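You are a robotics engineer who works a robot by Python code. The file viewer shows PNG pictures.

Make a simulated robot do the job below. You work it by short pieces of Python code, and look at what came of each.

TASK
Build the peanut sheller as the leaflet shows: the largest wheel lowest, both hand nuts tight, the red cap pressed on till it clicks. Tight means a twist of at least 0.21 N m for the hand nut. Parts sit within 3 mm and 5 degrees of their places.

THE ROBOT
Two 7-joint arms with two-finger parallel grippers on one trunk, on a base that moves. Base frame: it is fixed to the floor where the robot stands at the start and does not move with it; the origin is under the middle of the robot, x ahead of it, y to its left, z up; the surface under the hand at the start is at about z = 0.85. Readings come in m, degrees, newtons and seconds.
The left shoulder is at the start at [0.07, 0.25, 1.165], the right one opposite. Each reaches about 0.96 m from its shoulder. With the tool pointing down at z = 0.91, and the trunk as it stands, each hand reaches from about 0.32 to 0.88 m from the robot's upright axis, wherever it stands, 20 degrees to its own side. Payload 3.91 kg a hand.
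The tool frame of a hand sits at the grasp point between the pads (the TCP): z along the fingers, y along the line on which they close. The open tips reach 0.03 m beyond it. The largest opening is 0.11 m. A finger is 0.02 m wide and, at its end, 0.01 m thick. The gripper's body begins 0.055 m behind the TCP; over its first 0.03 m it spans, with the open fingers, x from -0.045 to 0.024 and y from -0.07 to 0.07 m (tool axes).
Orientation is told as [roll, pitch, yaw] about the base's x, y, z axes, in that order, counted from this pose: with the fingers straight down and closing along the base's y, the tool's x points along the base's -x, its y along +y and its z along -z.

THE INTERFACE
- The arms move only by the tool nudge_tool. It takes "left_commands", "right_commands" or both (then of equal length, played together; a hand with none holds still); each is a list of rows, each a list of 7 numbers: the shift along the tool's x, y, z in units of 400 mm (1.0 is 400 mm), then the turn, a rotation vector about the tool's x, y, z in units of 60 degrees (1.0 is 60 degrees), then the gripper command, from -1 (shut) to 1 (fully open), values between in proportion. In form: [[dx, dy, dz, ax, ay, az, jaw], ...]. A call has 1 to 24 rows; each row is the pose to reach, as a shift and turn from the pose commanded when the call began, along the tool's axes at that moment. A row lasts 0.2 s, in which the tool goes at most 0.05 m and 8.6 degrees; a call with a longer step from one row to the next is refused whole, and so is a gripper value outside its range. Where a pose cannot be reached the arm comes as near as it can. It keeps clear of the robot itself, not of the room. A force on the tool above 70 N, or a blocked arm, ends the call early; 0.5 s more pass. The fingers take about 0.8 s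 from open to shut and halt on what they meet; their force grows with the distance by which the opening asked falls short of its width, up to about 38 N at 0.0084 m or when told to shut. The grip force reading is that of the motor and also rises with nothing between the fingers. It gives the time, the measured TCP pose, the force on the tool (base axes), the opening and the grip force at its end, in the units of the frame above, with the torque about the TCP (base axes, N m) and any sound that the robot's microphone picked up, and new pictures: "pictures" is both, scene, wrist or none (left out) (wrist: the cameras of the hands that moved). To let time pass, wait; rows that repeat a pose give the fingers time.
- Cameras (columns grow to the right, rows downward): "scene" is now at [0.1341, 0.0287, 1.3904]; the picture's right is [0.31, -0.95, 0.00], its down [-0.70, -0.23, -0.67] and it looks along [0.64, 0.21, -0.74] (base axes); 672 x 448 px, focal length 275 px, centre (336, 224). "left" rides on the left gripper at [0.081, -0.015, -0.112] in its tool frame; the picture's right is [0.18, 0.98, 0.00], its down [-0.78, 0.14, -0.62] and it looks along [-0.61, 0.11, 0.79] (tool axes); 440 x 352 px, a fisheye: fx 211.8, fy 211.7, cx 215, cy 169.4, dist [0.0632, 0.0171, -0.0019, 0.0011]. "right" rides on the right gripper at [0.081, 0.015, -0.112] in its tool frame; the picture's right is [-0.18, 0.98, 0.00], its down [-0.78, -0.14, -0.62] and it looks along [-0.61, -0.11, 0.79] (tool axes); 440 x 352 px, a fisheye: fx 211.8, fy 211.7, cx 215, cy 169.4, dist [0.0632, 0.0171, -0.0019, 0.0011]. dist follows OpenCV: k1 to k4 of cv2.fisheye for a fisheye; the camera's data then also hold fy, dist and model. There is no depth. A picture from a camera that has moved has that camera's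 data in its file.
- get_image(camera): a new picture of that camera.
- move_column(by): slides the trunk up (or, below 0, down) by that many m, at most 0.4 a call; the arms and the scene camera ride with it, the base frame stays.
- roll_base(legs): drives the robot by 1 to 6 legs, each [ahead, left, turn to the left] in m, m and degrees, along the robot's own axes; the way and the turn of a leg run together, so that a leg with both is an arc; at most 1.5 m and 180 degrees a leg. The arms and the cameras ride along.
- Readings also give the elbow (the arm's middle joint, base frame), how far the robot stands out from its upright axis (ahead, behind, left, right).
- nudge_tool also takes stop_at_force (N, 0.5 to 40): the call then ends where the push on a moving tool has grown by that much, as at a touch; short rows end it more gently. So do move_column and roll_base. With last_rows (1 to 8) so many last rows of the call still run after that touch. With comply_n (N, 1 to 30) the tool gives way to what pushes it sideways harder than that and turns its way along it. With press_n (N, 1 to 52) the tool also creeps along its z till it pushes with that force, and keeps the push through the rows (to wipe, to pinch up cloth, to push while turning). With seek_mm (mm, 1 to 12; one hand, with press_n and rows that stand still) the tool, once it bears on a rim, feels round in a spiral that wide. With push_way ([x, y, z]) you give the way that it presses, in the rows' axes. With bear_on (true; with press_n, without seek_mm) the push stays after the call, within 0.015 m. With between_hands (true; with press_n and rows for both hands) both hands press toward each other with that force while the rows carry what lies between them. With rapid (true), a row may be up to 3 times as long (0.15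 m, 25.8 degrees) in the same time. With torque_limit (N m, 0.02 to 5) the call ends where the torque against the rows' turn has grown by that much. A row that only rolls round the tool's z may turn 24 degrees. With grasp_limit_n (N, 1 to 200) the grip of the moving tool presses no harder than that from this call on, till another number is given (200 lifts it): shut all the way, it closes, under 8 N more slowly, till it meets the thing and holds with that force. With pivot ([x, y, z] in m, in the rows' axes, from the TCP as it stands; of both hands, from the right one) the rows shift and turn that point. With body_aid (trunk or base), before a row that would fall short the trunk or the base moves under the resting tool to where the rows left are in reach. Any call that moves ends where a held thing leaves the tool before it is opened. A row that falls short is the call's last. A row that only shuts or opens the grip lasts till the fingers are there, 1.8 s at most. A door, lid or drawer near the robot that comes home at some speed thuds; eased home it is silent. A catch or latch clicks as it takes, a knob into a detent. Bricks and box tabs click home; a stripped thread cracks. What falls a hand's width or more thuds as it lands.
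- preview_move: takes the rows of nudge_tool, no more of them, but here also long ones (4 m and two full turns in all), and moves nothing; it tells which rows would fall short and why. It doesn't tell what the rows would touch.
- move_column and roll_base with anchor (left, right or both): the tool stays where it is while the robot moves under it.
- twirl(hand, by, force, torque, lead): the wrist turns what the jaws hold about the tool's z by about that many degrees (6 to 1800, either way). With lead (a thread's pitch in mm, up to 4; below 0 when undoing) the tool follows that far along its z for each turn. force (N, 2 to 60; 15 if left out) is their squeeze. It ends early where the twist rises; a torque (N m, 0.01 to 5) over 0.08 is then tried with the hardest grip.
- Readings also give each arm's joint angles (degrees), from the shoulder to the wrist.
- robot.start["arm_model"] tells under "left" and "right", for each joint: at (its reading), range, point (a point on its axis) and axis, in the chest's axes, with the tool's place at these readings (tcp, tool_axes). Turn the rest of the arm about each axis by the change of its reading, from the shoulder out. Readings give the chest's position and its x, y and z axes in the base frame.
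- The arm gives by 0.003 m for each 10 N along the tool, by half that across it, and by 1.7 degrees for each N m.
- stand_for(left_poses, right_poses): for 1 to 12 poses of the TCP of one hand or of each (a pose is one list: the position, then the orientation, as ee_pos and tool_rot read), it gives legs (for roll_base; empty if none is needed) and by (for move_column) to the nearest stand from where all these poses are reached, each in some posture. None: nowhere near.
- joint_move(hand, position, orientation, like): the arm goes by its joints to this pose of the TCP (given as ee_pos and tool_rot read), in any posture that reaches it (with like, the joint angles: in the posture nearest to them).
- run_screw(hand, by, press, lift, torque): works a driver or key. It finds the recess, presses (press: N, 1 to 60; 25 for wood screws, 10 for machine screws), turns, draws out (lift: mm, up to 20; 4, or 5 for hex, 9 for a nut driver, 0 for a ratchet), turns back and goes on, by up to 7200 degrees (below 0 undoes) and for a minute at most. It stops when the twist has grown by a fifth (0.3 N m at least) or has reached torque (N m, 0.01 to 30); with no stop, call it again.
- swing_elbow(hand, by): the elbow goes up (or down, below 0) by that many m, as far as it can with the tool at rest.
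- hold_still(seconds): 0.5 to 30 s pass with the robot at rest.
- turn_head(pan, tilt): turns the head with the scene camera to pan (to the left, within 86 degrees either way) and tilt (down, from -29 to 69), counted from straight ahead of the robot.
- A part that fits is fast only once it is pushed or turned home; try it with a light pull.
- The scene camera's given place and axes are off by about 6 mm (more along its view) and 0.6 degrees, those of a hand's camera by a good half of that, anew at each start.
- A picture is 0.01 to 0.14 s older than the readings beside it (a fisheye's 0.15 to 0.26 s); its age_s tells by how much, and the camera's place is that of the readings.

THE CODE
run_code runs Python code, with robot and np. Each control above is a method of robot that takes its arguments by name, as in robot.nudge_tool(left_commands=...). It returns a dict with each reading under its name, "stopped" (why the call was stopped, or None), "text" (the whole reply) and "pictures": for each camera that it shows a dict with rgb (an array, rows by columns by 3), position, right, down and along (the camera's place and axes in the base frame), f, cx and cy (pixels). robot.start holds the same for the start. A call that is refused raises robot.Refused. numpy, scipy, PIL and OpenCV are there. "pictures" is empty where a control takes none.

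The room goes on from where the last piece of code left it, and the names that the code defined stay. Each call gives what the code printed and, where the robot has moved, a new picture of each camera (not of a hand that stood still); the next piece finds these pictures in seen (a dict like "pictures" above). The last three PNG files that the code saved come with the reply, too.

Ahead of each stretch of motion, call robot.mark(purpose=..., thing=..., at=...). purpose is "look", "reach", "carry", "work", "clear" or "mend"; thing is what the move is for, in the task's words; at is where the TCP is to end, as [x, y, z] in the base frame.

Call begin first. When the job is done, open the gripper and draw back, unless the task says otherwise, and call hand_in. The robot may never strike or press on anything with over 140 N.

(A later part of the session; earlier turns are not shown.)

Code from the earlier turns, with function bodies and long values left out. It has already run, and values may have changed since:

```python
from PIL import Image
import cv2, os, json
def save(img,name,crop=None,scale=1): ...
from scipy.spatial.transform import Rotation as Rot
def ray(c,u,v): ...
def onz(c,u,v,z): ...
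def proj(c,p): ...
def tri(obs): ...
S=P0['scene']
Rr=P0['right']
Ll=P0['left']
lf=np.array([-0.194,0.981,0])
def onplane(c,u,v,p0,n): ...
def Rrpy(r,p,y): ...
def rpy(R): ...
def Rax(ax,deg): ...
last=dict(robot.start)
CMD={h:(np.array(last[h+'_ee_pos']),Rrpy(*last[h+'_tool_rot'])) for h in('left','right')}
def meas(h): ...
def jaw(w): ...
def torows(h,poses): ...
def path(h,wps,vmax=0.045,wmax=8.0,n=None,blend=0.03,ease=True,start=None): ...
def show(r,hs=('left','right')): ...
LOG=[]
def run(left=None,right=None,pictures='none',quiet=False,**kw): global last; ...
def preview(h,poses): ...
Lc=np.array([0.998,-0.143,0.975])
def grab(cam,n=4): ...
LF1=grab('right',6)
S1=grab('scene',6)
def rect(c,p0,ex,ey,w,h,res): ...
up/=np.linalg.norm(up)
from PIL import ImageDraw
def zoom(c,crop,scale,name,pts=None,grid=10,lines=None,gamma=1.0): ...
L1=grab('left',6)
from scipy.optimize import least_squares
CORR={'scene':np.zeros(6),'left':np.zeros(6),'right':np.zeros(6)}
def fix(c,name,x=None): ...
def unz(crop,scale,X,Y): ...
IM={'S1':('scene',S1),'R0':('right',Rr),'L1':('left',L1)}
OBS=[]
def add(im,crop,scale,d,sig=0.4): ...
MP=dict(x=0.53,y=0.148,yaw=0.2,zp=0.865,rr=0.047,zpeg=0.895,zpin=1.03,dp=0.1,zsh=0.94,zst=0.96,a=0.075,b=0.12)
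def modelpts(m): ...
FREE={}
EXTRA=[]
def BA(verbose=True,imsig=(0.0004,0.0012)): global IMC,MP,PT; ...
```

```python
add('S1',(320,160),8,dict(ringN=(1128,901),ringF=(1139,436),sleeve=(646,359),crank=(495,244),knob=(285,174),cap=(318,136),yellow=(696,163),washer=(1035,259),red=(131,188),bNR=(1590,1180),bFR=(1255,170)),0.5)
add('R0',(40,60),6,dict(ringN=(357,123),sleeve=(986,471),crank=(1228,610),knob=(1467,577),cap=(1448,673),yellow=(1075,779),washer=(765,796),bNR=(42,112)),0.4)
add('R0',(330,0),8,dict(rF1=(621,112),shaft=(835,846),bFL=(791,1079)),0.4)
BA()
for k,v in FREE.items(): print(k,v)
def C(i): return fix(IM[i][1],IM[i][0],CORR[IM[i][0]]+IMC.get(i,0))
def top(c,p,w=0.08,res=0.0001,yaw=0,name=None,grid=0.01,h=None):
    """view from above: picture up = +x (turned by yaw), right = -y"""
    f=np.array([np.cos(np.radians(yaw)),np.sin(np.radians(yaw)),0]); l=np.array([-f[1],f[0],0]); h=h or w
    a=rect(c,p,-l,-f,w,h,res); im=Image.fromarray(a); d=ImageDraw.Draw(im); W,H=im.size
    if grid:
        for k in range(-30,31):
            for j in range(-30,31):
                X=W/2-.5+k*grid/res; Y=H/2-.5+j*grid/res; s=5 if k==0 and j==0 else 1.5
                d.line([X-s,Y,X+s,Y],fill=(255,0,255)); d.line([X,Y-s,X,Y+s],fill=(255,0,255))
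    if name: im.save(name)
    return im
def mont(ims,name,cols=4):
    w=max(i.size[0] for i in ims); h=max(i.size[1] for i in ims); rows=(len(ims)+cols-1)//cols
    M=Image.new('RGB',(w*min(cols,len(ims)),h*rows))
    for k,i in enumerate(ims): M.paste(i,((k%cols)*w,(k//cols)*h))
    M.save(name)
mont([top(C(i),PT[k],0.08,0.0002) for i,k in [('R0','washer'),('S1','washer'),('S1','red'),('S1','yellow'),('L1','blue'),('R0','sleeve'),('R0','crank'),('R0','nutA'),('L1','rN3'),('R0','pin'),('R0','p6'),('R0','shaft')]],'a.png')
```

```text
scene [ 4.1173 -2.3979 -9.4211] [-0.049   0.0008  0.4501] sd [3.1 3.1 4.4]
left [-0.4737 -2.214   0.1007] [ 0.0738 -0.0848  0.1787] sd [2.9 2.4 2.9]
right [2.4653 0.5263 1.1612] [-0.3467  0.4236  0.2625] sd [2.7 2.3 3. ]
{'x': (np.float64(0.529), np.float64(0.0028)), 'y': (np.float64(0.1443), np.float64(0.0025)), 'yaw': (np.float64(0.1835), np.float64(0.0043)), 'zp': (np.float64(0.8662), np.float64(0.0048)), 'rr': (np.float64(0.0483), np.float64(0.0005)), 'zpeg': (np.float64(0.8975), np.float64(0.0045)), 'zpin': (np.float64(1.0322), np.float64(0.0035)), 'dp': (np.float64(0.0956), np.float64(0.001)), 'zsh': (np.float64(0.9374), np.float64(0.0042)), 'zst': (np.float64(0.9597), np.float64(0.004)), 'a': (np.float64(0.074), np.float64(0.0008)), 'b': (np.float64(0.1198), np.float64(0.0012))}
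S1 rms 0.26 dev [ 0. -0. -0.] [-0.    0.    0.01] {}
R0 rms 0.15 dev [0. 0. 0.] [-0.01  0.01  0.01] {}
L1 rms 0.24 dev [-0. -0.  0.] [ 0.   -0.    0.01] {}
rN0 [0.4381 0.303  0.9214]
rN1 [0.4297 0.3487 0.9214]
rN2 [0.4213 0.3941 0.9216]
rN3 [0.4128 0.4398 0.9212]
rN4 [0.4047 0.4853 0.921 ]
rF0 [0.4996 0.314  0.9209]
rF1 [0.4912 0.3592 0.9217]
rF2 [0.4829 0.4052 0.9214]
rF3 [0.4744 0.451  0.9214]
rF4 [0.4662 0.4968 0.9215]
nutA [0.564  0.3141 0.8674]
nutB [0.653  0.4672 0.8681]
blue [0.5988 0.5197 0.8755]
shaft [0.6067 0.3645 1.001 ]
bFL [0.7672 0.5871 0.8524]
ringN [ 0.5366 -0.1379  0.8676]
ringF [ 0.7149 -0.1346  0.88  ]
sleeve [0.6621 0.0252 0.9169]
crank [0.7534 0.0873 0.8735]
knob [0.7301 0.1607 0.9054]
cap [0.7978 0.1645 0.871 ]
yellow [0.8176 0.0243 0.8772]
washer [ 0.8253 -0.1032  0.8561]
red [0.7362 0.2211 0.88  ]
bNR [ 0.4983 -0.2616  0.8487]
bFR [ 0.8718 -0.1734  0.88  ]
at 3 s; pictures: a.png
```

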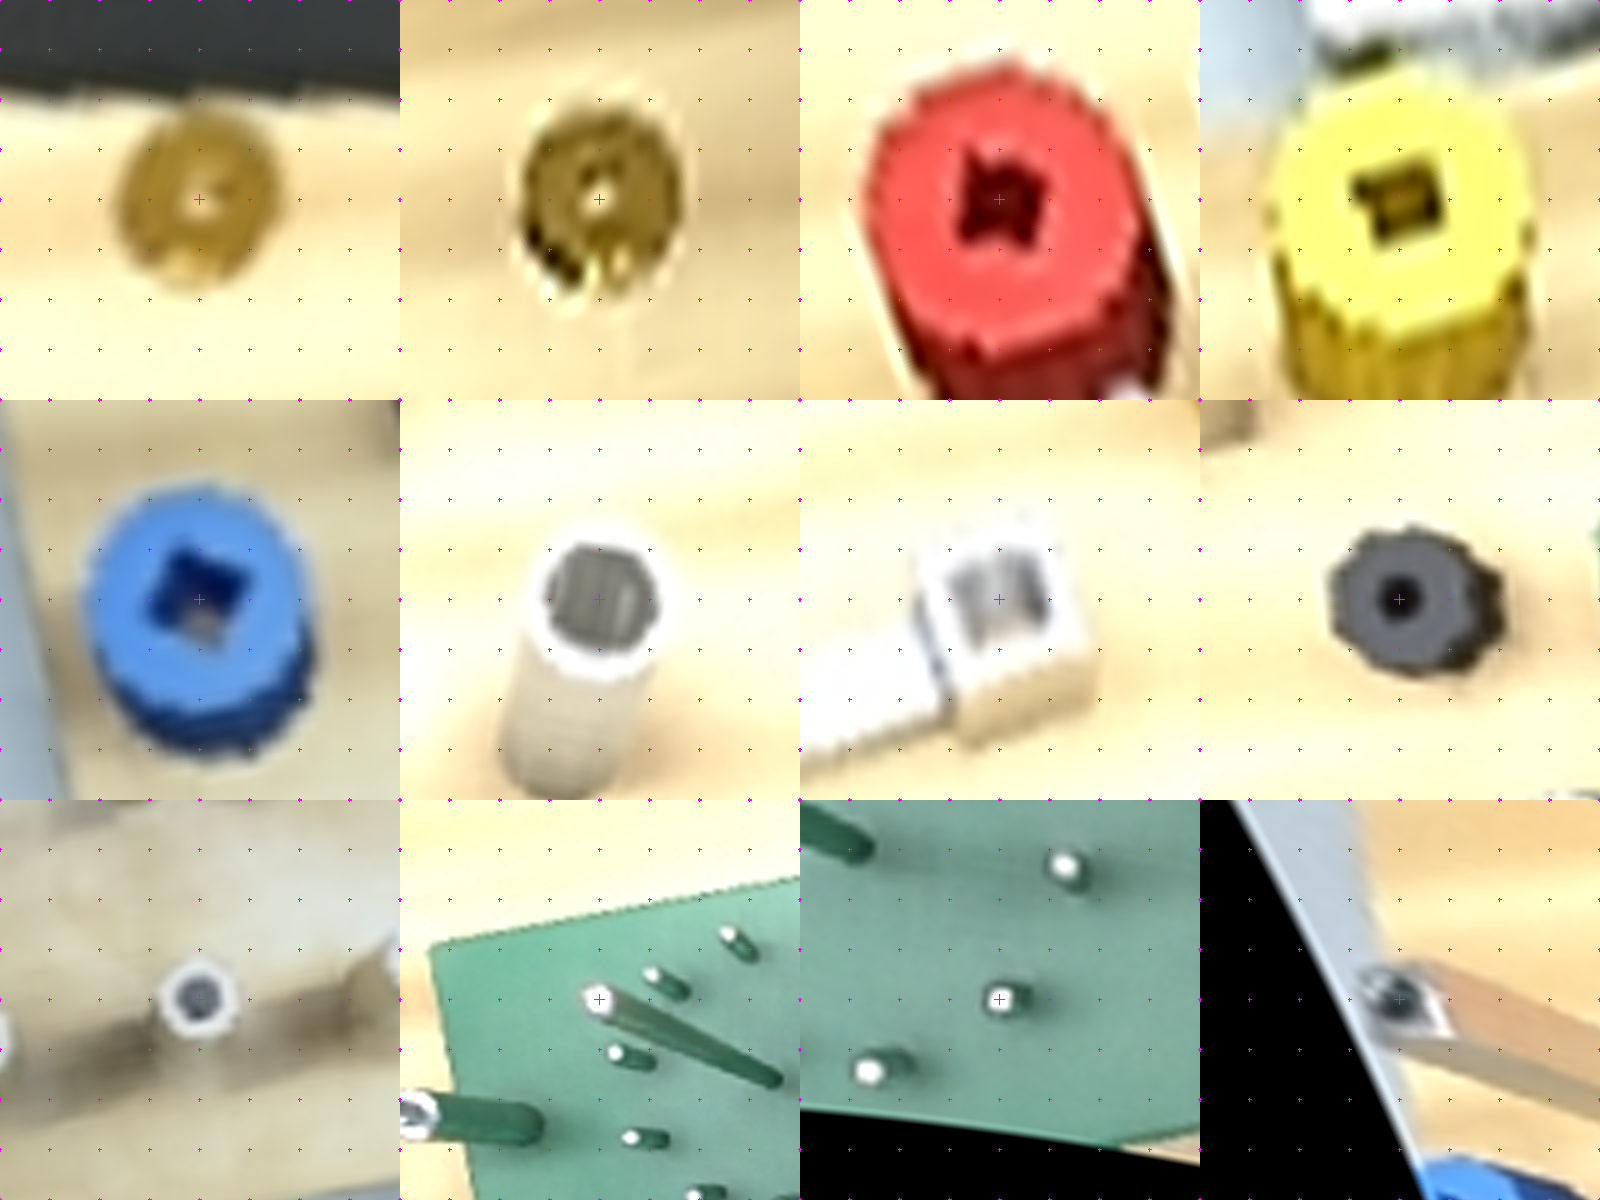

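```python
def sync(h): CMD[h]=meas(h)
def Ry(y): return Rrpy(0,0,y)
def go(h,wps,purpose=None,thing=None,pictures='none',vmax=0.04,wmax=7.0,blend=0.03,n=None,ease=True,resync=True,quiet=False,**kw):
    if resync: sync(h)
    pp=path(h,wps,vmax=vmax,wmax=wmax,blend=blend,n=n,ease=ease)
    if purpose: robot.mark(purpose=purpose,thing=thing,at=[round(float(x),4) for x in pp[-1][0]])
    r=run(**{h:pp},pictures=pictures,quiet=quiet,**kw)
    p,Q=meas(h)
    if not quiet: print('  err mm',np.round((p-pp[-1][0])*1e3,1),'deg',np.round(np.degrees(Rot.from_matrix(Q@pp[-1][1].T).as_rotvec()),2))
    return r
def snap(name,cam,n=3):
    c=grab(cam,n); 
    if cam!='scene': c['tool']=meas(cam)
    IM[name]=(cam,c); return c
w=PT['washer']
r=go('right',[([0.85,-0.125,1.02],Rrpy(-3,-16,10),jaw(0.08)),([w[0],w[1],0.925],Ry(0),jaw(0.055))],'reach','washer')
c=snap('R2','right'); s=snap('S2','scene')
zoom(c,(120,0,320,200),6,'a.png',pts=[proj(C('R2'),PT['washer'])])
Image.fromarray(rect(s,Lc,-lf,-up,0.44,0.30,0.0003)).save('b.png')
```

```text
t 5.8 stopped: None | sound: None
  right pos [0.8288, -0.1016, 0.9264] rot [0.4, 0.1, 0.2] F [0.0, 0.4, 0.5] T [-0.05, -0.03, 0.01] open 0.0549 grip 0.1 q [85.7, -4.6, -83.6, 13.3, -97.1, 87.0, -162.4]
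  err mm [3.5 1.6 1.4] deg [0.4 0.1 0.2]
at 6 s; pictures: scene, right, a.png, b.png
```

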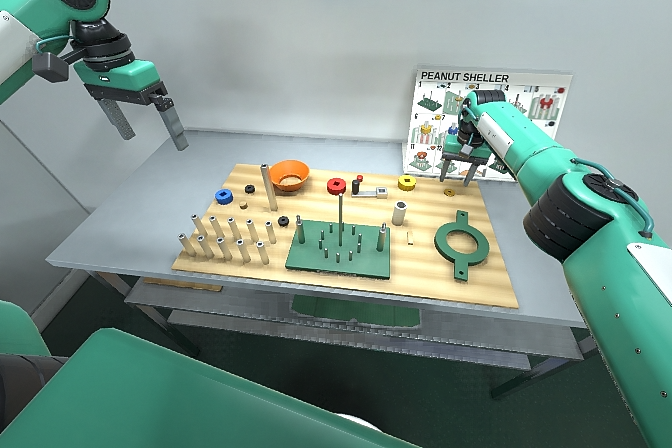

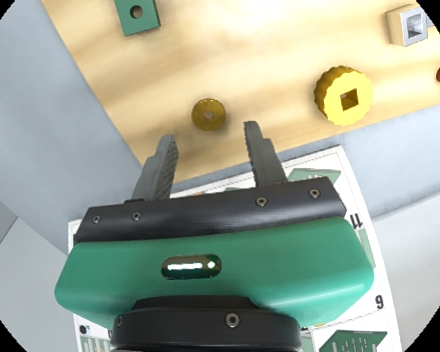

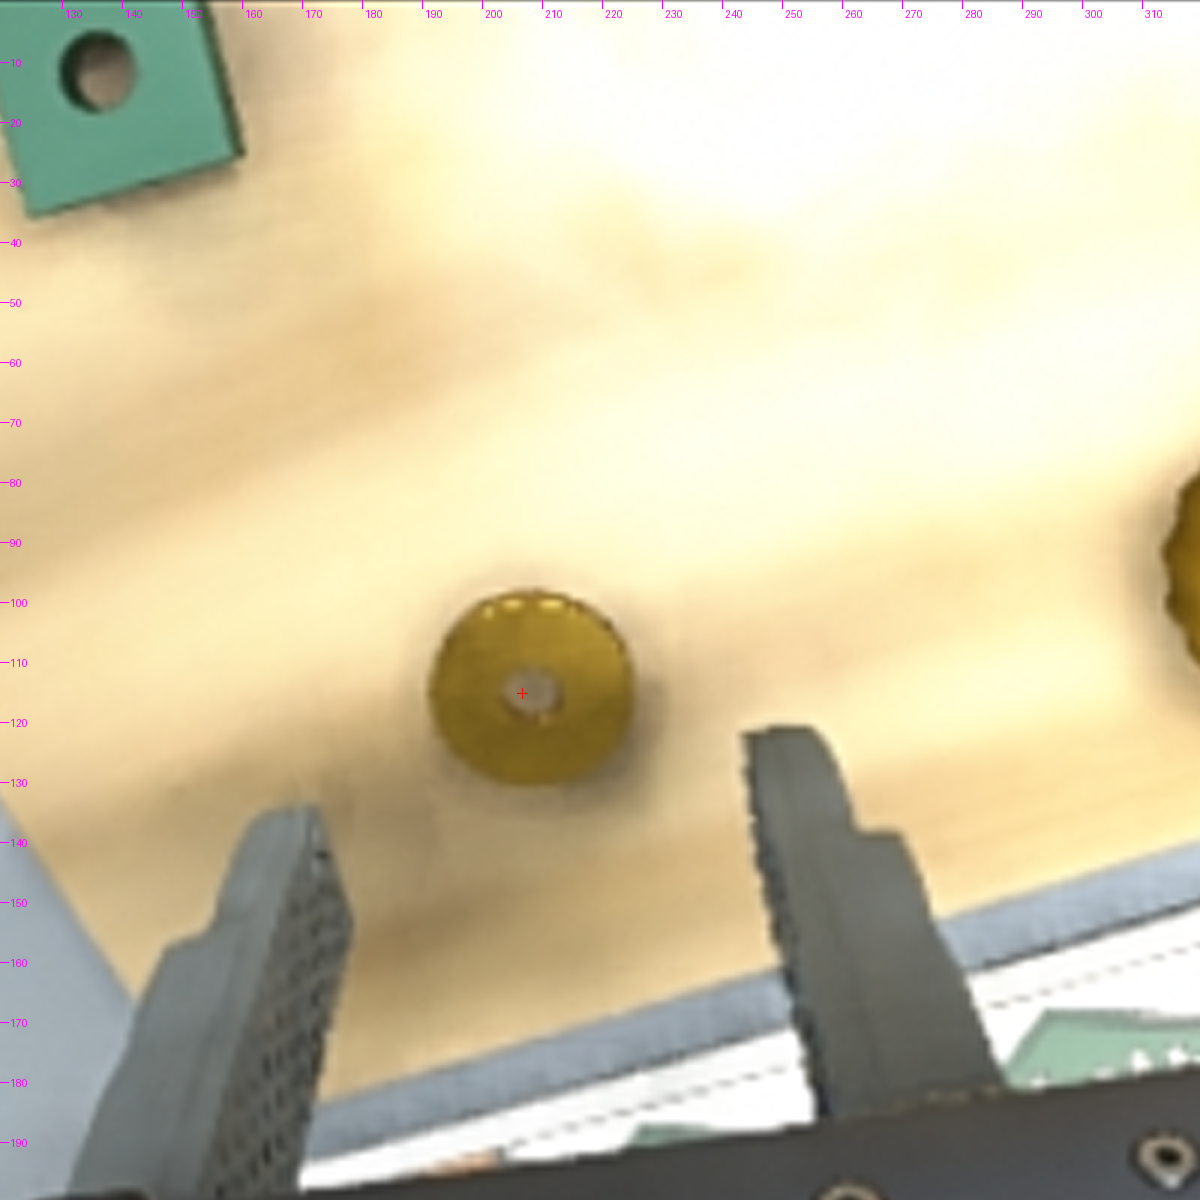

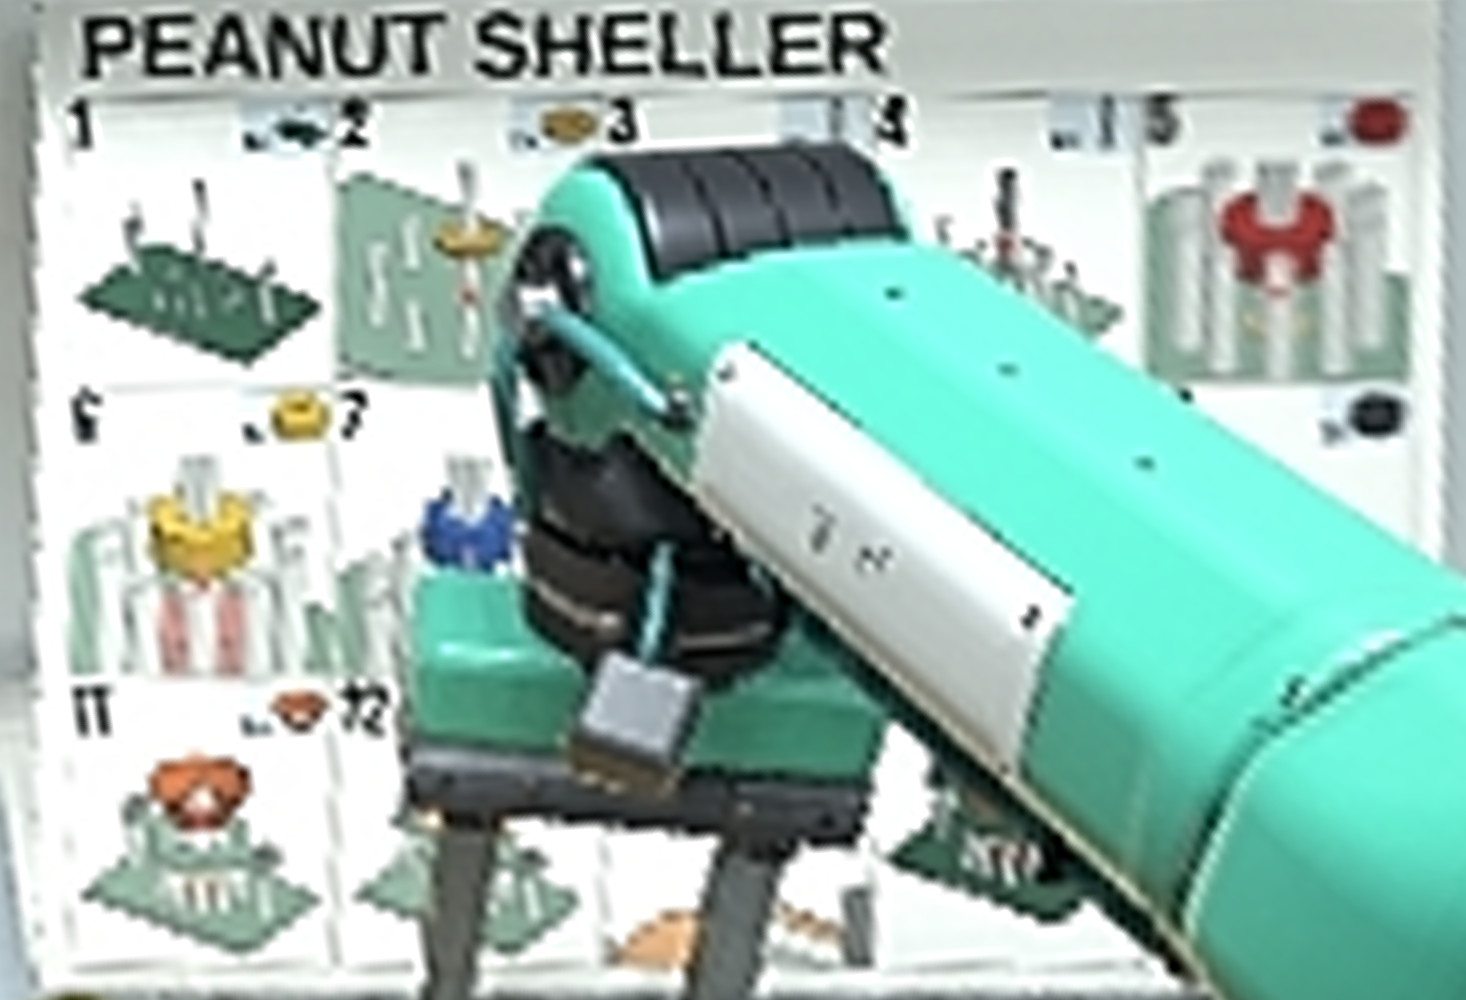

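```python
zoom(IM['R2'][1],(290,0,440,150),8,'a.png',pts=[proj(C('R2'),PT[k]) for k in('yellow','crank')])
def toolcam(c,h,x=None):
    """camera in tool frame"""
    p,Q=c['tool']; cc=fix(c,h,x); d=dict(cc)
    d['position']=Q.T@(cc['position']-p)
    for k in('right','down','along'): d[k]=Q.T@cc[k]
    return d
Rr['tool']=(np.array(robot.start['right_ee_pos']),Rrpy(*robot.start['right_tool_rot']))
L1['tool']=meas('left')
for c,h in((Rr,'right'),(IM['R2'][1],'right'),(L1,'left')):
    t=toolcam(c,h,np.zeros(6)); print(t['position'],t['right'],t['along'])
def tips(t,o): return [proj(t,[sx*0.01,sy*o/2,0.03]) for sx in(1,-1) for sy in(1,-1)]
mont([zoom(Rr,(100,100,320,180),7,None,pts=tips(toolcam(Rr,'right'),0.1103)),zoom(IM['R2'][1],(100,100,320,180),7,None,pts=tips(toolcam(Rr,'right'),0.0549)),zoom(L1,(110,105,330,185),7,None,pts=tips(toolcam(L1,'left'),0.1099))],'b.png',1)
```

```text
[ 0.0815  0.0145 -0.113 ] [-0.1765  0.9843  0.0014] [-0.6079 -0.1101  0.7863]
[ 0.0827  0.0158 -0.1126] [-0.1773  0.9842 -0.0002] [-0.6059 -0.109   0.788 ]
[ 0.0786 -0.013  -0.1135] [0.1773 0.9842 0.002 ] [-0.6064  0.1077  0.7878]
at 6 s; pictures: a.png, b.png
```

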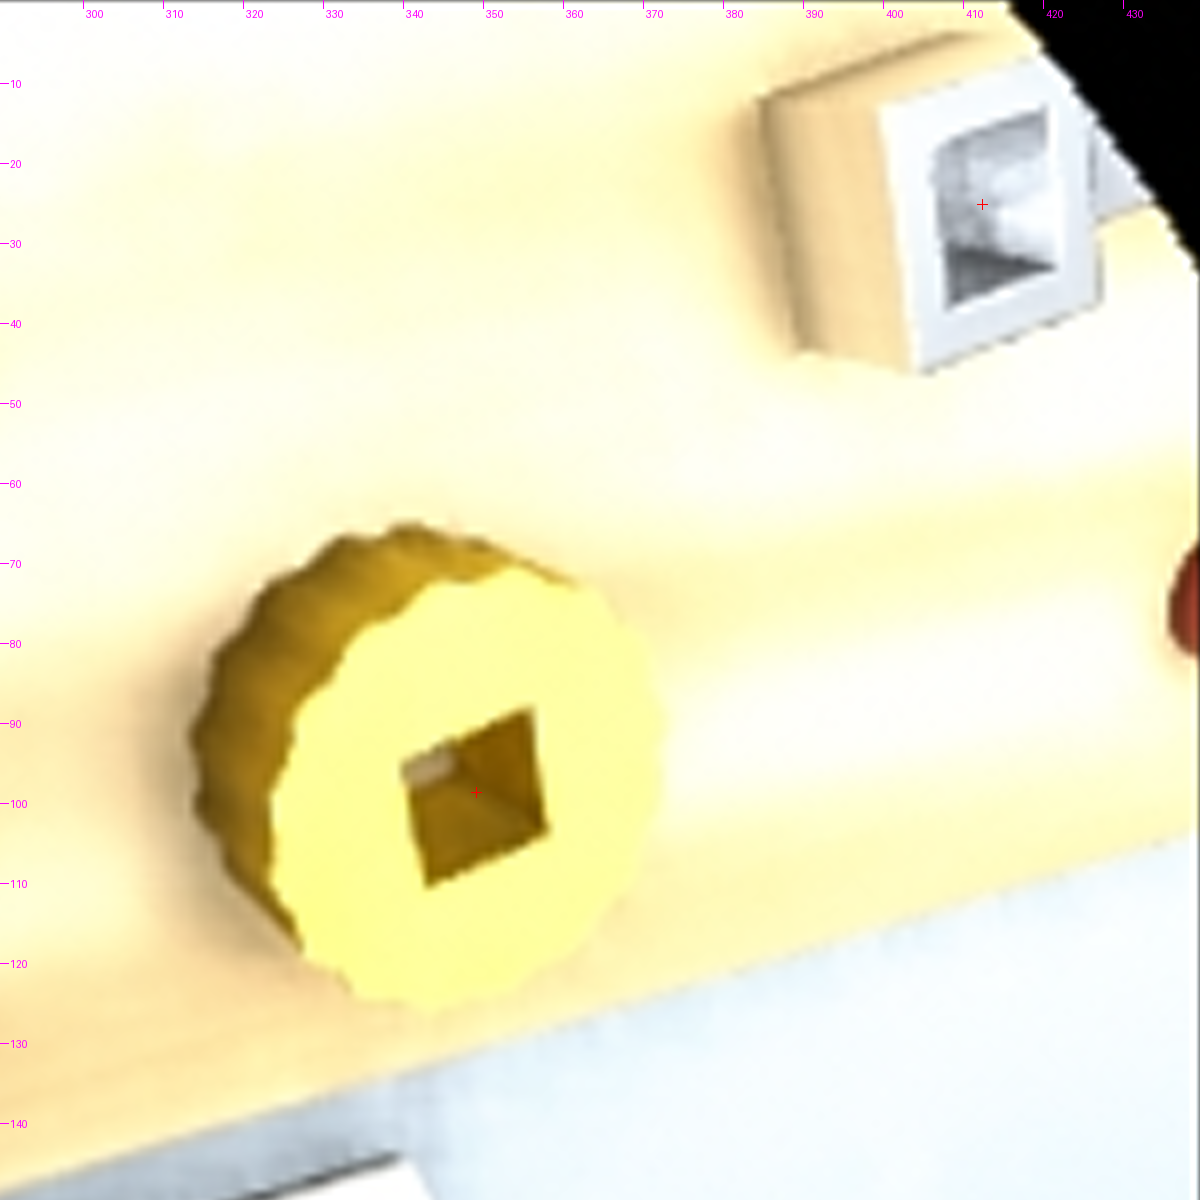

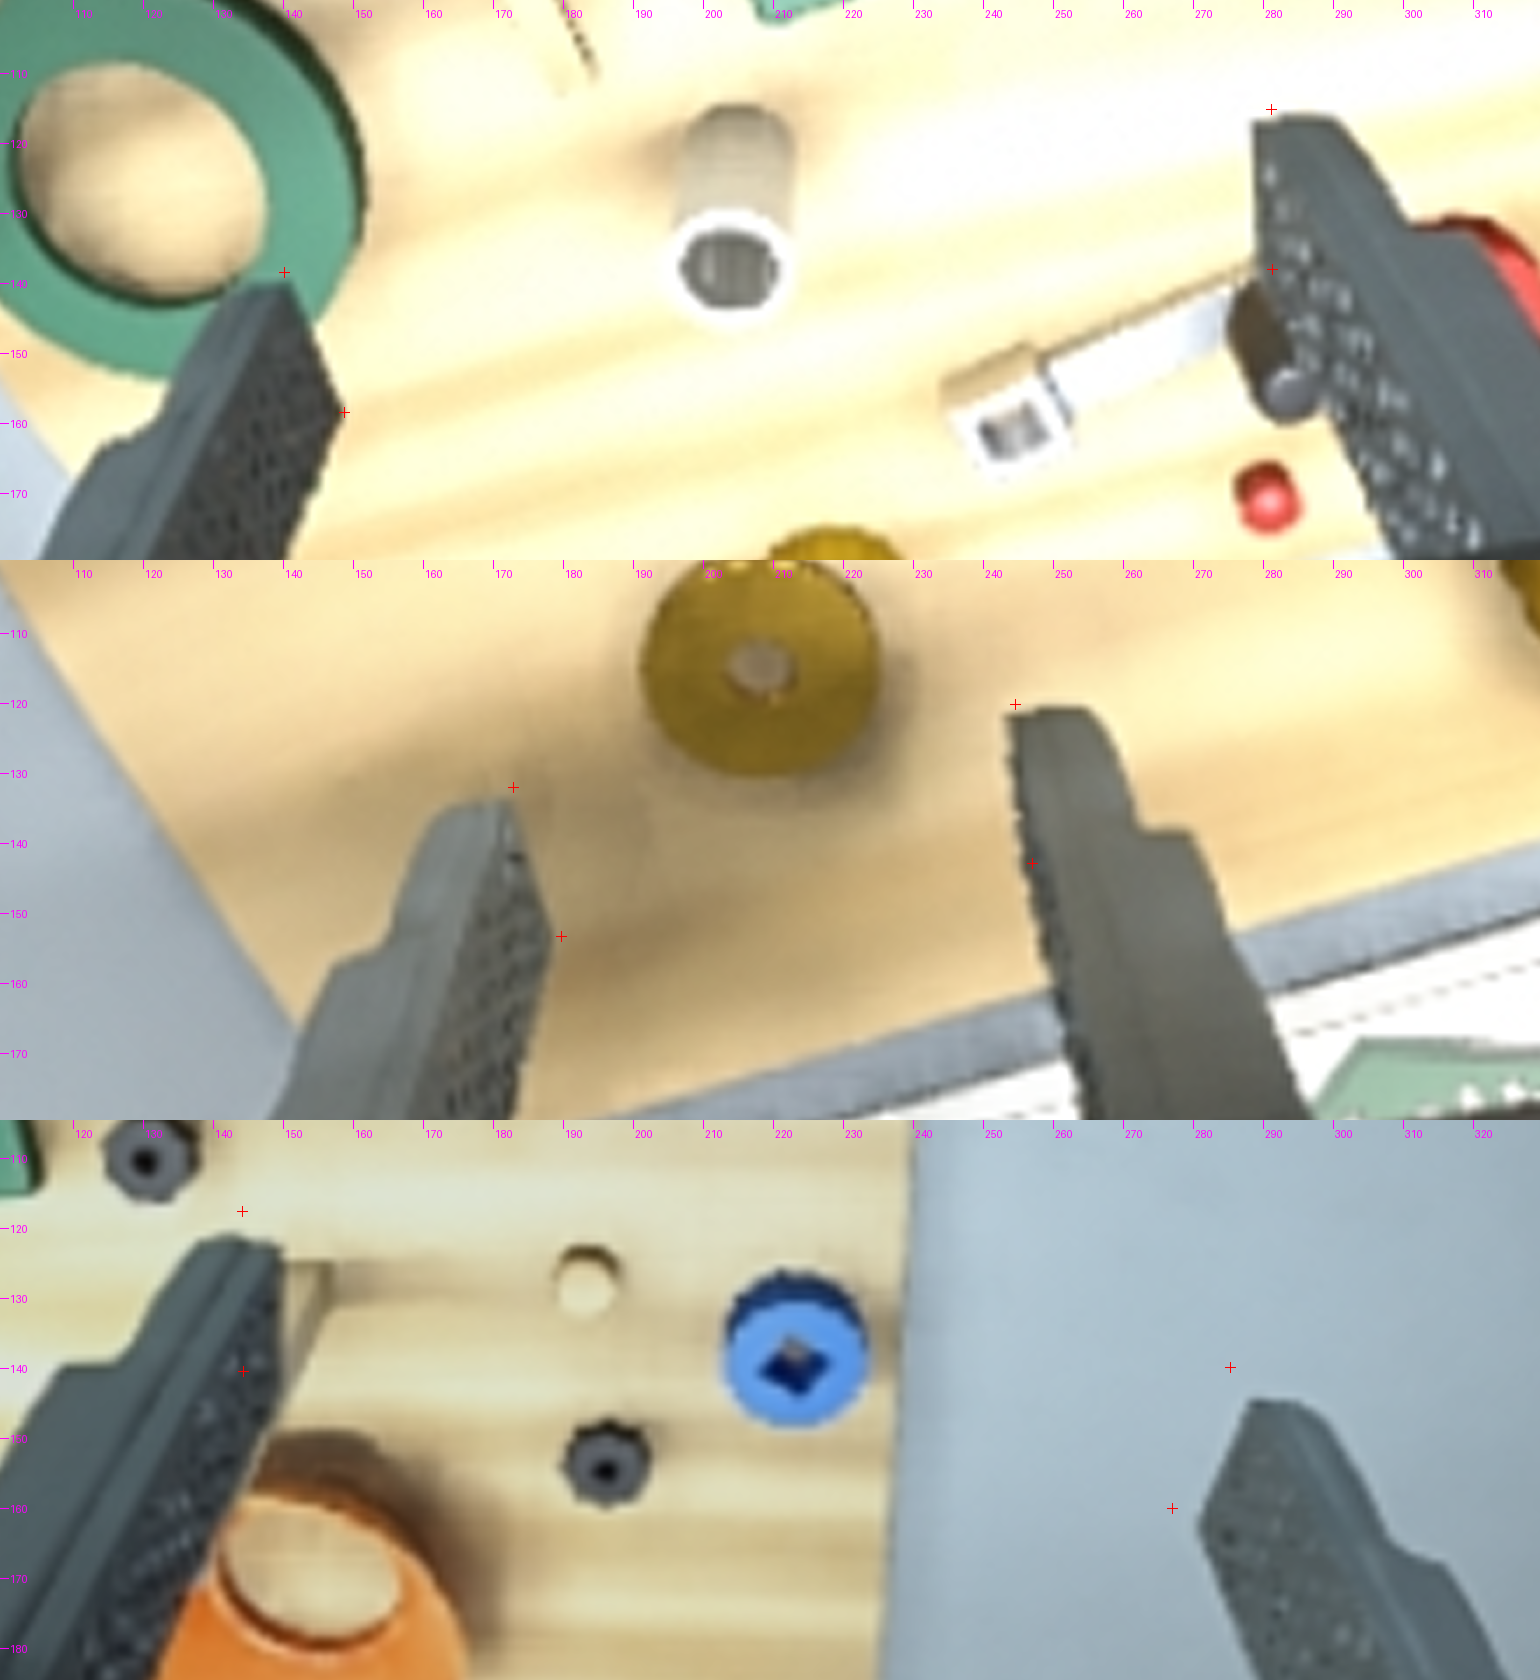

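```python
print(Ll['position'],L1['position'],Ll['along'],L1['along'])
for i in range(3):
    r=robot.get_image(camera='left'); c=r['pictures']['left']
    print(c['position'],c['along'],r.get('left_ee_pos'),r.get('left_tool_rot'))
for i in range(3):
    r=robot.get_image(camera='right'); c=r['pictures']['right']
    print(c['position'],c['along'],r.get('right_ee_pos'),r.get('right_tool_rot'))
print(r['text']); print(last['text'])
print(seen['right']['position'],IM['R2'][1]['position'], LOG[0]['pictures']['right']['position'],LF1['position'])
```

```text
[0.3778 0.4642 1.2766] [0.378  0.4642 1.2767] [ 0.6059  0.1085 -0.7881] [ 0.6051  0.1077 -0.7889]
[0.3772 0.4631 1.2783] [ 0.6041  0.1107 -0.7892] None None
[0.3772 0.4631 1.2783] [ 0.6041  0.1107 -0.7892] None None
[0.3772 0.4631 1.2783] [ 0.6041  0.1107 -0.7892] None None
[ 0.7462 -0.0869  1.0393] [ 0.6049 -0.1014 -0.7898] None None
[ 0.7462 -0.0869  1.0393] [ 0.6049 -0.1014 -0.7898] None None
[ 0.7462 -0.0869  1.0393] [ 0.6049 -0.1014 -0.7898] None None
taken
t: 5.8
left_ee_pos: [0.4564, 0.4772, 1.1631]
left_tool_rot: [0.0, 0.1, 0.0]
left_contact_force: [0.0, -0.1, 0.1]
left_wrist_torque: [0.06, 0.01, -0.02]
left_opening: 0.1099
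left_grasp_force: 0.1
left_joint angles: [104.4, 79.0, -76.4, 108.5, 102.2, -115.1, 32.5]
left_elbow: [0.163, 0.6393, 1.195]
right_ee_pos: [0.8288, -0.1016, 0.9264]
right_tool_rot: [0.4, 0.1, 0.2]
right_contact_force: [0.0, 0.4, 0.5]
right_wrist_torque: [-0.05, -0.03, 0.01]
right_opening: 0.0549
right_grasp_force: 0.1
right_joint angles: [85.7, -4.6, -83.6, 13.3, -97.1, 87.0, -162.4]
right_elbow: [0.4645, -0.199, 1.1395]
right joints allow a turn about the tool's z of: [340.0, -10.0]
trunk travel left (down, up): [-0.6, 0.34]
robot x, y, heading: [-0.0009, -0.0001, 0.3]
stands out: [0.877, 0.29, 0.713, 0.313]
chest position: [0.0044, 0.0008, 1.1664]
chest axes: [[1.0, 0.0, -0.0042], [0.0, 1.0, -0.0011], [0.0042, 0.0011, 1.0]]
head pan, tilt: [18.2, 47.5]
[ 0.7462 -0.0869  1.0393] [ 0.7462 -0.0869  1.0393] [ 0.7832 -0.1869  1.1015] [ 0.7832 -0.1869  1.1015]
at 6 s; pictures: none, as the robot has not moved
```

```python
c=dict(LF1); c['tool']=(np.array(LOG[0]['right_ee_pos']),Rrpy(*LOG[0]['right_tool_rot'])); t=toolcam(c,'right',np.zeros(6)); print(t['position'],t['right'],t['along'])
L2=grab('left',4); L2['tool']=meas('left'); t=toolcam(L2,'left',np.zeros(6)); print(t['position'],t['right'],t['along'])
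def shift(a,b,box):
    x0,y0,x1,y1=box
    A=cv2.cvtColor(a,cv2.COLOR_RGB2GRAY).astype(np.float32)[y0:y1,x0:x1]; B=cv2.cvtColor(b,cv2.COLOR_RGB2GRAY).astype(np.float32)[y0:y1,x0:x1]
    W=np.eye(2,3,dtype=np.float32); cv2.findTransformECC(A,B,W,cv2.MOTION_TRANSLATION); return W[:,2]
for box in((150,30,240,100),(20,40,110,125)):
    print('seen shift',shift(Ll['rgb'],L1['rgb'],box),shift(L1['rgb'],L2['rgb'],box))
for k in('rF3','pinb'): print('pred',proj(L1,PT[k])-proj(Ll,PT[k]),proj(L2,PT[k])-proj(L1,PT[k]))
S2=IM['S2'][1]
print('scene',shift(S['rgb'],S1['rgb'],(170,200,400,290)),shift(S1['rgb'],S2['rgb'],(170,200,400,290)),proj(S1,PT['pinb'])-proj(S,PT['pinb']),proj(S2,PT['pinb'])-proj(S1,PT['pinb']))
```

```text
[ 0.0807  0.0148 -0.1138] [-0.1778  0.9841  0.002 ] [-0.6053 -0.111   0.7882]
[ 0.0794 -0.0141 -0.1151] [ 0.1795  0.9838 -0.0002] [-0.6055  0.1107  0.7881]
seen shift [0.1252 0.1271] [-0.4277 -0.0036]
seen shift [0.2913 0.409 ] [-0.3012  0.0466]
pred [0.197  0.1462] [0.0579 0.3828]
pred [0.2391 0.0877] [0.2022 0.0509]
scene [-0.3542  0.3475] [0.0964 0.0578] [-0.25    0.5556] [-0.1217 -0.0137]
at 6 s; pictures: none, as the robot has not moved
```

```python
def camR(c):
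    Rc=np.stack([c['right'],c['down'],c['along']],1); U,_,Vt=np.linalg.svd(Rc); return U@Vt
INTR={'right':{k:Rr[k] for k in('f','fy','cx','cy','dist','model')},'left':{k:Ll[k] for k in('f','fy','cx','cy','dist','model')}}
XN={}  # nominal camera in tool frame
def _xn(h,sg):
    r=np.array([sg*0.1773,0.9842,0]); a=np.array([-0.6060,sg*0.1092,0.7880]); r/=np.linalg.norm(r); a-=r*(a@r); a/=np.linalg.norm(a)
    return np.array([0.081,-sg*0.015,-0.1125]),np.stack([r,np.cross(a,r),a],1)
XN['left']=_xn('left',1); XN['right']=_xn('right',-1)
XC={'left':np.zeros(6),'right':np.zeros(6),'scene':CORR['scene'].copy()}   # true mount offsets
XG={'left':np.zeros(6),'right':np.zeros(6)}   # offsets of the given camera place against the TCP reading
def dpose(p,Q,x): return p+x[:3],Rot.from_rotvec(x[3:]).as_matrix()@Q
def mkcam(h,p,Q,x=None,rgb=None):
    xp,xR=dpose(*XN[h],XC[h] if x is None else x); R2=Q@xR
    d=dict(INTR[h]); d['position']=p+Q@xp; d['right'],d['down'],d['along']=R2.T; d['rgb']=rgb; return d
def TC(h,rgb=None): return mkcam(h,np.zeros(3),np.eye(3),rgb=rgb)
IMC={}
def T(i): return dpose(*IM[i][1]['tool'],IMC.get(i,np.zeros(6)))
def C(i):
    h,c=IM[i]
    if h=='scene': return fix(c,h,XC['scene']+IMC.get(i,0))
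    return mkcam(h,*T(i),rgb=c['rgb'])
TIP=[('right',.1103,1,1,*unz((100,100),7,1252,121)),('right',.1103,1,-1,*unz((100,100),7,291,281)),('right',.1103,-1,-1,*unz((100,100),7,344,412)),
('right',.0549,1,1,*unz((100,100),7,1004,155)),('right',.0549,1,-1,*unz((100,100),7,511,240)),('right',.0549,-1,-1,*unz((100,100),7,552,375)),
('left',.1099,1,-1,*unz((110,105),7,283,126)),('left',.1099,1,1,*unz((110,105),7,1250,279)),('left',.1099,-1,1,*unz((110,105),7,1198,403))]
MP.update(fw=0.0095,fo=0.0,fz=0.03)
TOOLOBS=[]  # (hand, point in tool frame as function of m, u, v, sig)
def BA(verbose=True,only=None):
    global MP,PT
    mk=list(MP); mp0=modelpts(MP)
    for o in OBS:
        if o[1] not in mp0 and o[1] not in FREE:
            ob=[(C(q[0]),q[2],q[3]) for q in OBS if q[1]==o[1]]
            FREE[o[1]]=tri(ob)[0] if len(ob)>1 else onz(*ob[0],0.87)
    fk=list(FREE); byim={i:[o for o in OBS if o[0]==i] for i in IM}; ik=[i for i in IM if byim[i]]
    x0=np.concatenate([XC['scene'],XC['left'],XC['right'],XG['left'],XG['right'],[MP[k] for k in mk],*[FREE[k] for k in fk],*[IMC.get(i,np.zeros(6)) for i in ik]])
    pri=np.array([.005,.005,.008,.01,.01,.01]+[.003,.003,.003,.006,.006,.006]*2+[.002,.002,.002,.002,.002,.002]*2)
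    sg=np.array([.0008]*3+[.0018]*3); CR={i:camR(IM[i][1]) for i in ik}
    UV={i:np.array([o[2:4] for o in byim[i]]) for i in ik}; SG={i:np.array([o[4] for o in byim[i]])[:,None] for i in ik}
    def unpack(x):
        co=dict(scene=x[:6],left=x[6:12],right=x[12:18]); g=dict(left=x[18:24],right=x[24:30]); m=dict(zip(mk,x[30:30+len(mk)])); pts=modelpts(m)
        o=30+len(mk)
        for i,k in enumerate(fk): pts[k]=x[o+3*i:o+3*i+3]
        o+=3*len(fk); ic={k:x[o+6*i:o+6*i+6] for i,k in enumerate(ik)}
        return co,g,m,pts,ic
    def imres(i,co,g,pts,d):
        h,c=IM[i]; out=[]
        if h=='scene': cc=fix(c,h,co[h]+d); out.append(d/sg)
        else:
            p,Q=dpose(*c['tool'],d); out.append(d/sg); cc=mkcam(h,p,Q,co[h])
            xp,xR=dpose(*XN[h],g[h]); E=Q@xR@CR[i].T
            out.append(np.concatenate([p+Q@xp-c['position'],[E[2,1],E[0,2],E[1,0]]])/sg)
        out.append(((proj(cc,np.array([pts[o[1]] for o in byim[i]]))-UV[i])/SG[i]).ravel())
        return np.concatenate(out)
    def gres(x,co,m,pts):
        out=[x[:30]/pri,[(m['fw']-.01)/.001,m['fo']/.0005,(m['fz']-.03)/.0005]]
        tc={h:mkcam(h,np.zeros(3),np.eye(3),co[h]) for h in('left','right')}
        for h,o,sx,sy,u,v in TIP: out.append((proj(tc[h],[sx*m['fw'],sy*(o/2+m['fo']),m['fz']])-[u,v])/0.5)
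        for f in EXTRA: out.append(np.atleast_1d(f(co,m,pts)).ravel())
        out.append(np.array([(pts[k][2]-0.88)/0.2 for k in fk]))
        return np.concatenate(out)
    def res(x):
        co,g,m,pts,ic=unpack(x)
        return np.concatenate([gres(x,co,m,pts)]+[imres(i,co,g,pts,ic[i]) for i in ik])
    from scipy.sparse import lil_matrix
    def jac(x):
        r0=res(x); J=np.zeros((len(r0),len(x))); ng=len(x)-6*len(ik); e=1e-7
        for j in range(ng):
            y=x.copy(); y[j]+=e; J[:,j]=(res(y)-r0)/e
        co,g,m,pts,ic=unpack(x); o=len(gres(x,co,m,pts))
        for n,i in enumerate(ik):
            a=imres(i,co,g,pts,ic[i])
            for j in range(6):
                d=ic[i].copy(); d[j]+=e; J[o:o+len(a),ng+6*n+j]=(imres(i,co,g,pts,d)-a)/e
            o+=len(a)
        return r0,J
    x=x0.copy()
    for it in range(5):
        r0,J=jac(x); w=1/np.sqrt(1+(r0/2.5)**2) if it else np.ones(len(r0))
        H=(J*w[:,None]).T@J; dx=-np.linalg.solve(H+1e-3*np.eye(len(x)),J.T@(w*r0)); x+=dx
        if it>0 and np.abs(dx).max()<3e-5: break
    co,g,MP,PT,ic=unpack(x); IMC.update(ic); XC.update(co); XG.update(g)
    for k in fk: FREE[k]=PT[k].copy()
    sd=np.sqrt(np.diag(np.linalg.inv(H+1e-3*np.eye(len(x)))))
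    if verbose:
        for i,k in enumerate(('scene','left','right')): print(k,np.round(XC[k][:3]*1e3,1),np.round(np.degrees(XC[k][3:]),2),'sd',np.round(sd[6*i:6*i+3]*1e3,1))
        print(' '.join('%s %.4f(%.1f)'%(k,MP[k],sd[30+i]*1e3) for i,k in enumerate(mk)))
        print('tips',[np.round(proj(TC(h),[sx*MP['fw'],sy*(o/2+MP['fo']),MP['fz']])-[u,v],1).tolist() for h,o,sx,sy,u,v in TIP])
        for i in ik[-(only or 99):]:
            cc=C(i); e={o[1]:proj(cc,PT[o[1]])-o[2:4] for o in byim[i]}
            print(i,'rms %.2f'%np.sqrt(np.mean([v@v for v in e.values()])),'dev',np.round(IMC[i][:3]*1e3,1),np.round(np.degrees(IMC[i][3:]),2),{k:np.round(v,1).tolist() for k,v in e.items() if np.linalg.norm(v)>1.0})
add('R2',(120,0),6,dict(washer=(532,694),ringF=(98,72)),0.3)
add('R2',(290,0),8,dict(yellow=(477,797),crank=(993,208)),0.3)
BA()
for k in('washer','yellow','crank','ringF','ringN','rN0','bFL','bNR'): print(k,PT[k])
print(T('R2')[0],rpy(T('R2')[1]))
top(C('R2'),PT['washer'],0.06,0.00007,name='a.png',grid=0.004)
```

```text
scene [ 3.9 -4.3 -8.7] [-0.07 -0.04  0.38] sd [2.  2.3 1.7]
left [ 2.4 -3.3  0. ] [ 0.05 -0.09  0.07] sd [0.7 0.6 1.1]
right [ 0.8  2.8 -2.4] [-0.36 -0.54 -0.2 ] sd [0.7 0.5 1.2]
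x 0.5266(0.9) y 0.1442(0.6) yaw 0.1859(2.2) zp 0.8721(1.9) rr 0.0479(0.2) zpeg 0.9030(1.8) zpin 1.0362(1.6) dp 0.0947(0.4) zsh 0.9425(1.7) zst 0.9645(1.7) a 0.0732(0.4) b 0.1186(0.4) fw 0.0093(0.2) fo 0.0000(0.3) fz 0.0301(0.5)
tips [[0.2, 0.4], [-0.5, 0.1], [-0.3, -0.3], [-0.1, 0.4], [0.1, -0.2], [0.6, -0.2], [-0.1, -0.5], [0.1, -0.1], [-0.2, 0.4]]
S1 rms 0.26 dev [ 0.1 -0.1 -0.1] [-0.   -0.    0.01] {}
R0 rms 0.17 dev [ 0.  -0.5  0. ] [-0.03 -0.07  0.05] {}
L1 rms 0.24 dev [0.8 0.5 0.3] [-0.05 -0.01  0.02] {}
R2 rms 0.03 dev [-0.8  0.3 -0.3] [0.01 0.01 0.01] {}
washer [ 0.8249 -0.1019  0.8582]
yellow [0.8174 0.0254 0.8783]
crank [0.7521 0.0886 0.876 ]
ringF [ 0.7252 -0.136   0.8732]
ringN [ 0.535  -0.1356  0.8729]
rN0 [0.4362 0.3011 0.9268]
bFL [0.7612 0.5826 0.8588]
bNR [ 0.4973 -0.2583  0.8541]
[ 0.828  -0.1013  0.9261] [0.4107 0.1089 0.2059]
at 6 s; pictures: a.png
```

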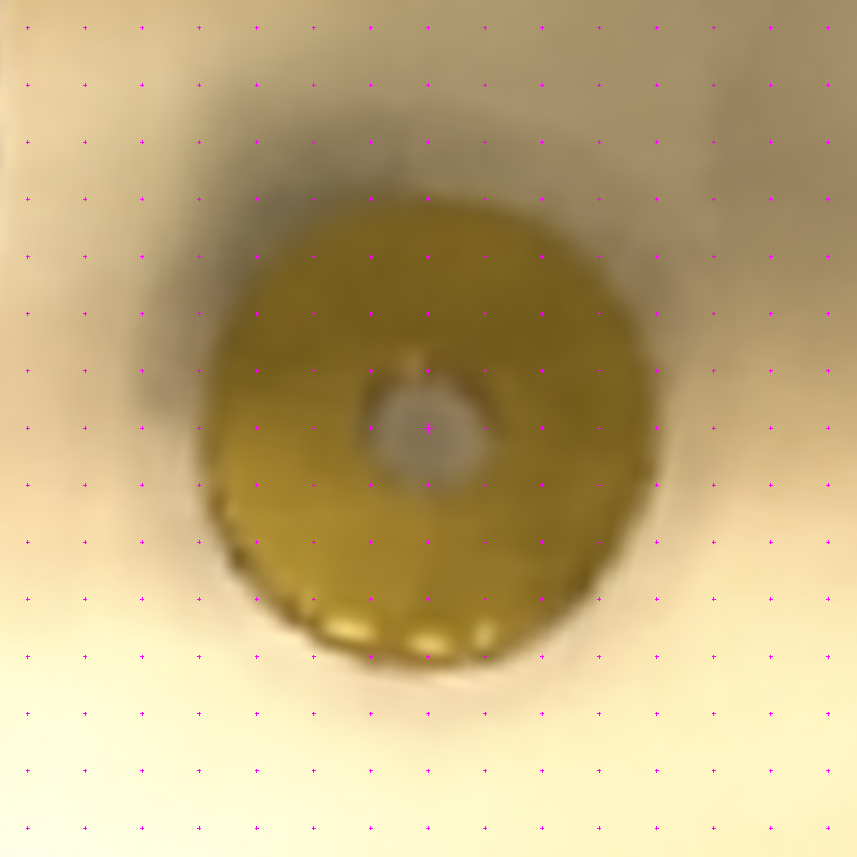

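```python
def go(h,wps,purpose=None,thing=None,pictures='none',vmax=0.04,wmax=7.0,blend=0.03,n=None,ease=True,quiet=False,hold=0,**kw):
    pp=path(h,wps,vmax=vmax,wmax=wmax,blend=blend,n=n,ease=ease); pp+= [pp[-1]]*hold
    if purpose: robot.mark(purpose=purpose,thing=thing,at=[round(float(x),4) for x in pp[-1][0]])
    r=run(**{h:pp},pictures=pictures,quiet=quiet,**kw)
    p,Q=meas(h)
    if not quiet: print('  err mm',np.round((p-pp[-1][0])*1e3,1),'deg',np.round(np.degrees(Rot.from_matrix(Q@pp[-1][1].T).as_rotvec()),2))
    return r
CMD['right']=T('R2'); CMD['left']=T('L1')
w=PT['washer']
robot.mark(purpose='reach',thing='washer',at=[float(w[0]),float(w[1]),0.885])
r=go('right',[([w[0],w[1],0.892],Ry(0),jaw(0.046))],vmax=0.02)
r=go('right',[([w[0],w[1],0.879],Ry(0),None)],vmax=0.002,ease=False,stop_at_force=2.5)
print(r['text'])
c=snap('R3','right'); zoom(c,(140,70,280,190),8,'a.png',pts=[proj(C('R3'),PT['washer'])])
```

```text
t 7.6 stopped: None | sound: None
  right pos [0.8248, -0.104, 0.892] rot [-0.2, -0.1, -0.1] F [0.0, -0.4, 0.4] T [0.04, 0.0, -0.03] open 0.0458 grip 0.1 q [83.6, -3.8, -86.7, 14.9, -95.6, 84.6, -161.1]
  err mm [-0.1 -2.1  0. ] deg [-0.2 -0.1 -0.1]
t 8.9 stopped: stopped in row 4 (right hand): the force on the tool changed by as much as was asked; the commanded pose now lies on the row's line, as far along as the tool got | sound: None
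  right pos [0.8261, -0.1024, 0.8886] rot [-0.2, 0.0, -0.1] F [-0.4, 0.0, 1.3] T [0.04, 0.02, 0.01] open 0.0458 grip 0.1 q [83.4, -4.1, -86.7, 14.3, -95.5, 84.3, -161.4]
  err mm [ 1.2 -0.5  9.6] deg [-0.2  0.  -0.1]
t: 8.9
left_ee_pos: [0.4578, 0.4806, 1.1637]
left_tool_rot: [-0.1, 0.1, 0.0]
left_contact_force: [0.1, 0.3, 0.3]
left_wrist_torque: [0.0, 0.02, 0.01]
left_opening: 0.1099
left_grasp_force: 0.0
left_joint angles: [104.6, 78.8, -76.3, 108.2, 102.3, -115.5, 32.5]
left_elbow: [0.1641, 0.6387, 1.1913]
right_ee_pos: [0.8261, -0.1024, 0.8886]
right_tool_rot: [-0.2, 0.0, -0.1]
right_contact_force: [-0.4, 0.0, 1.3]
right_wrist_torque: [0.04, 0.02, 0.01]
right_opening: 0.0458
right_grasp_force: 0.1
right_joint angles: [83.4, -4.1, -86.7, 14.3, -95.5, 84.3, -161.4]
right_elbow: [0.4627, -0.2048, 1.1213]
right joints allow a turn about the tool's z of: [340.0, -10.0]
trunk travel left (down, up): [-0.599, 0.341]
robot x, y, heading: [-0.0009, -0.0001, 0.3]
stands out: [0.874, 0.29, 0.714, 0.311]
chest position: [0.0056, 0.0016, 1.1637]
chest axes: [[1.0, 0.0, -0.0039], [0.0, 1.0, -0.0019], [0.0039, 0.0019, 1.0]]
head pan, tilt: [18.3, 47.5]
stopped in row 4 (right hand): the force on the tool changed by as much as was asked; the commanded pose now lies on the row's line, as far along as the tool got
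at 9 s; pictures: scene, right, a.png
```

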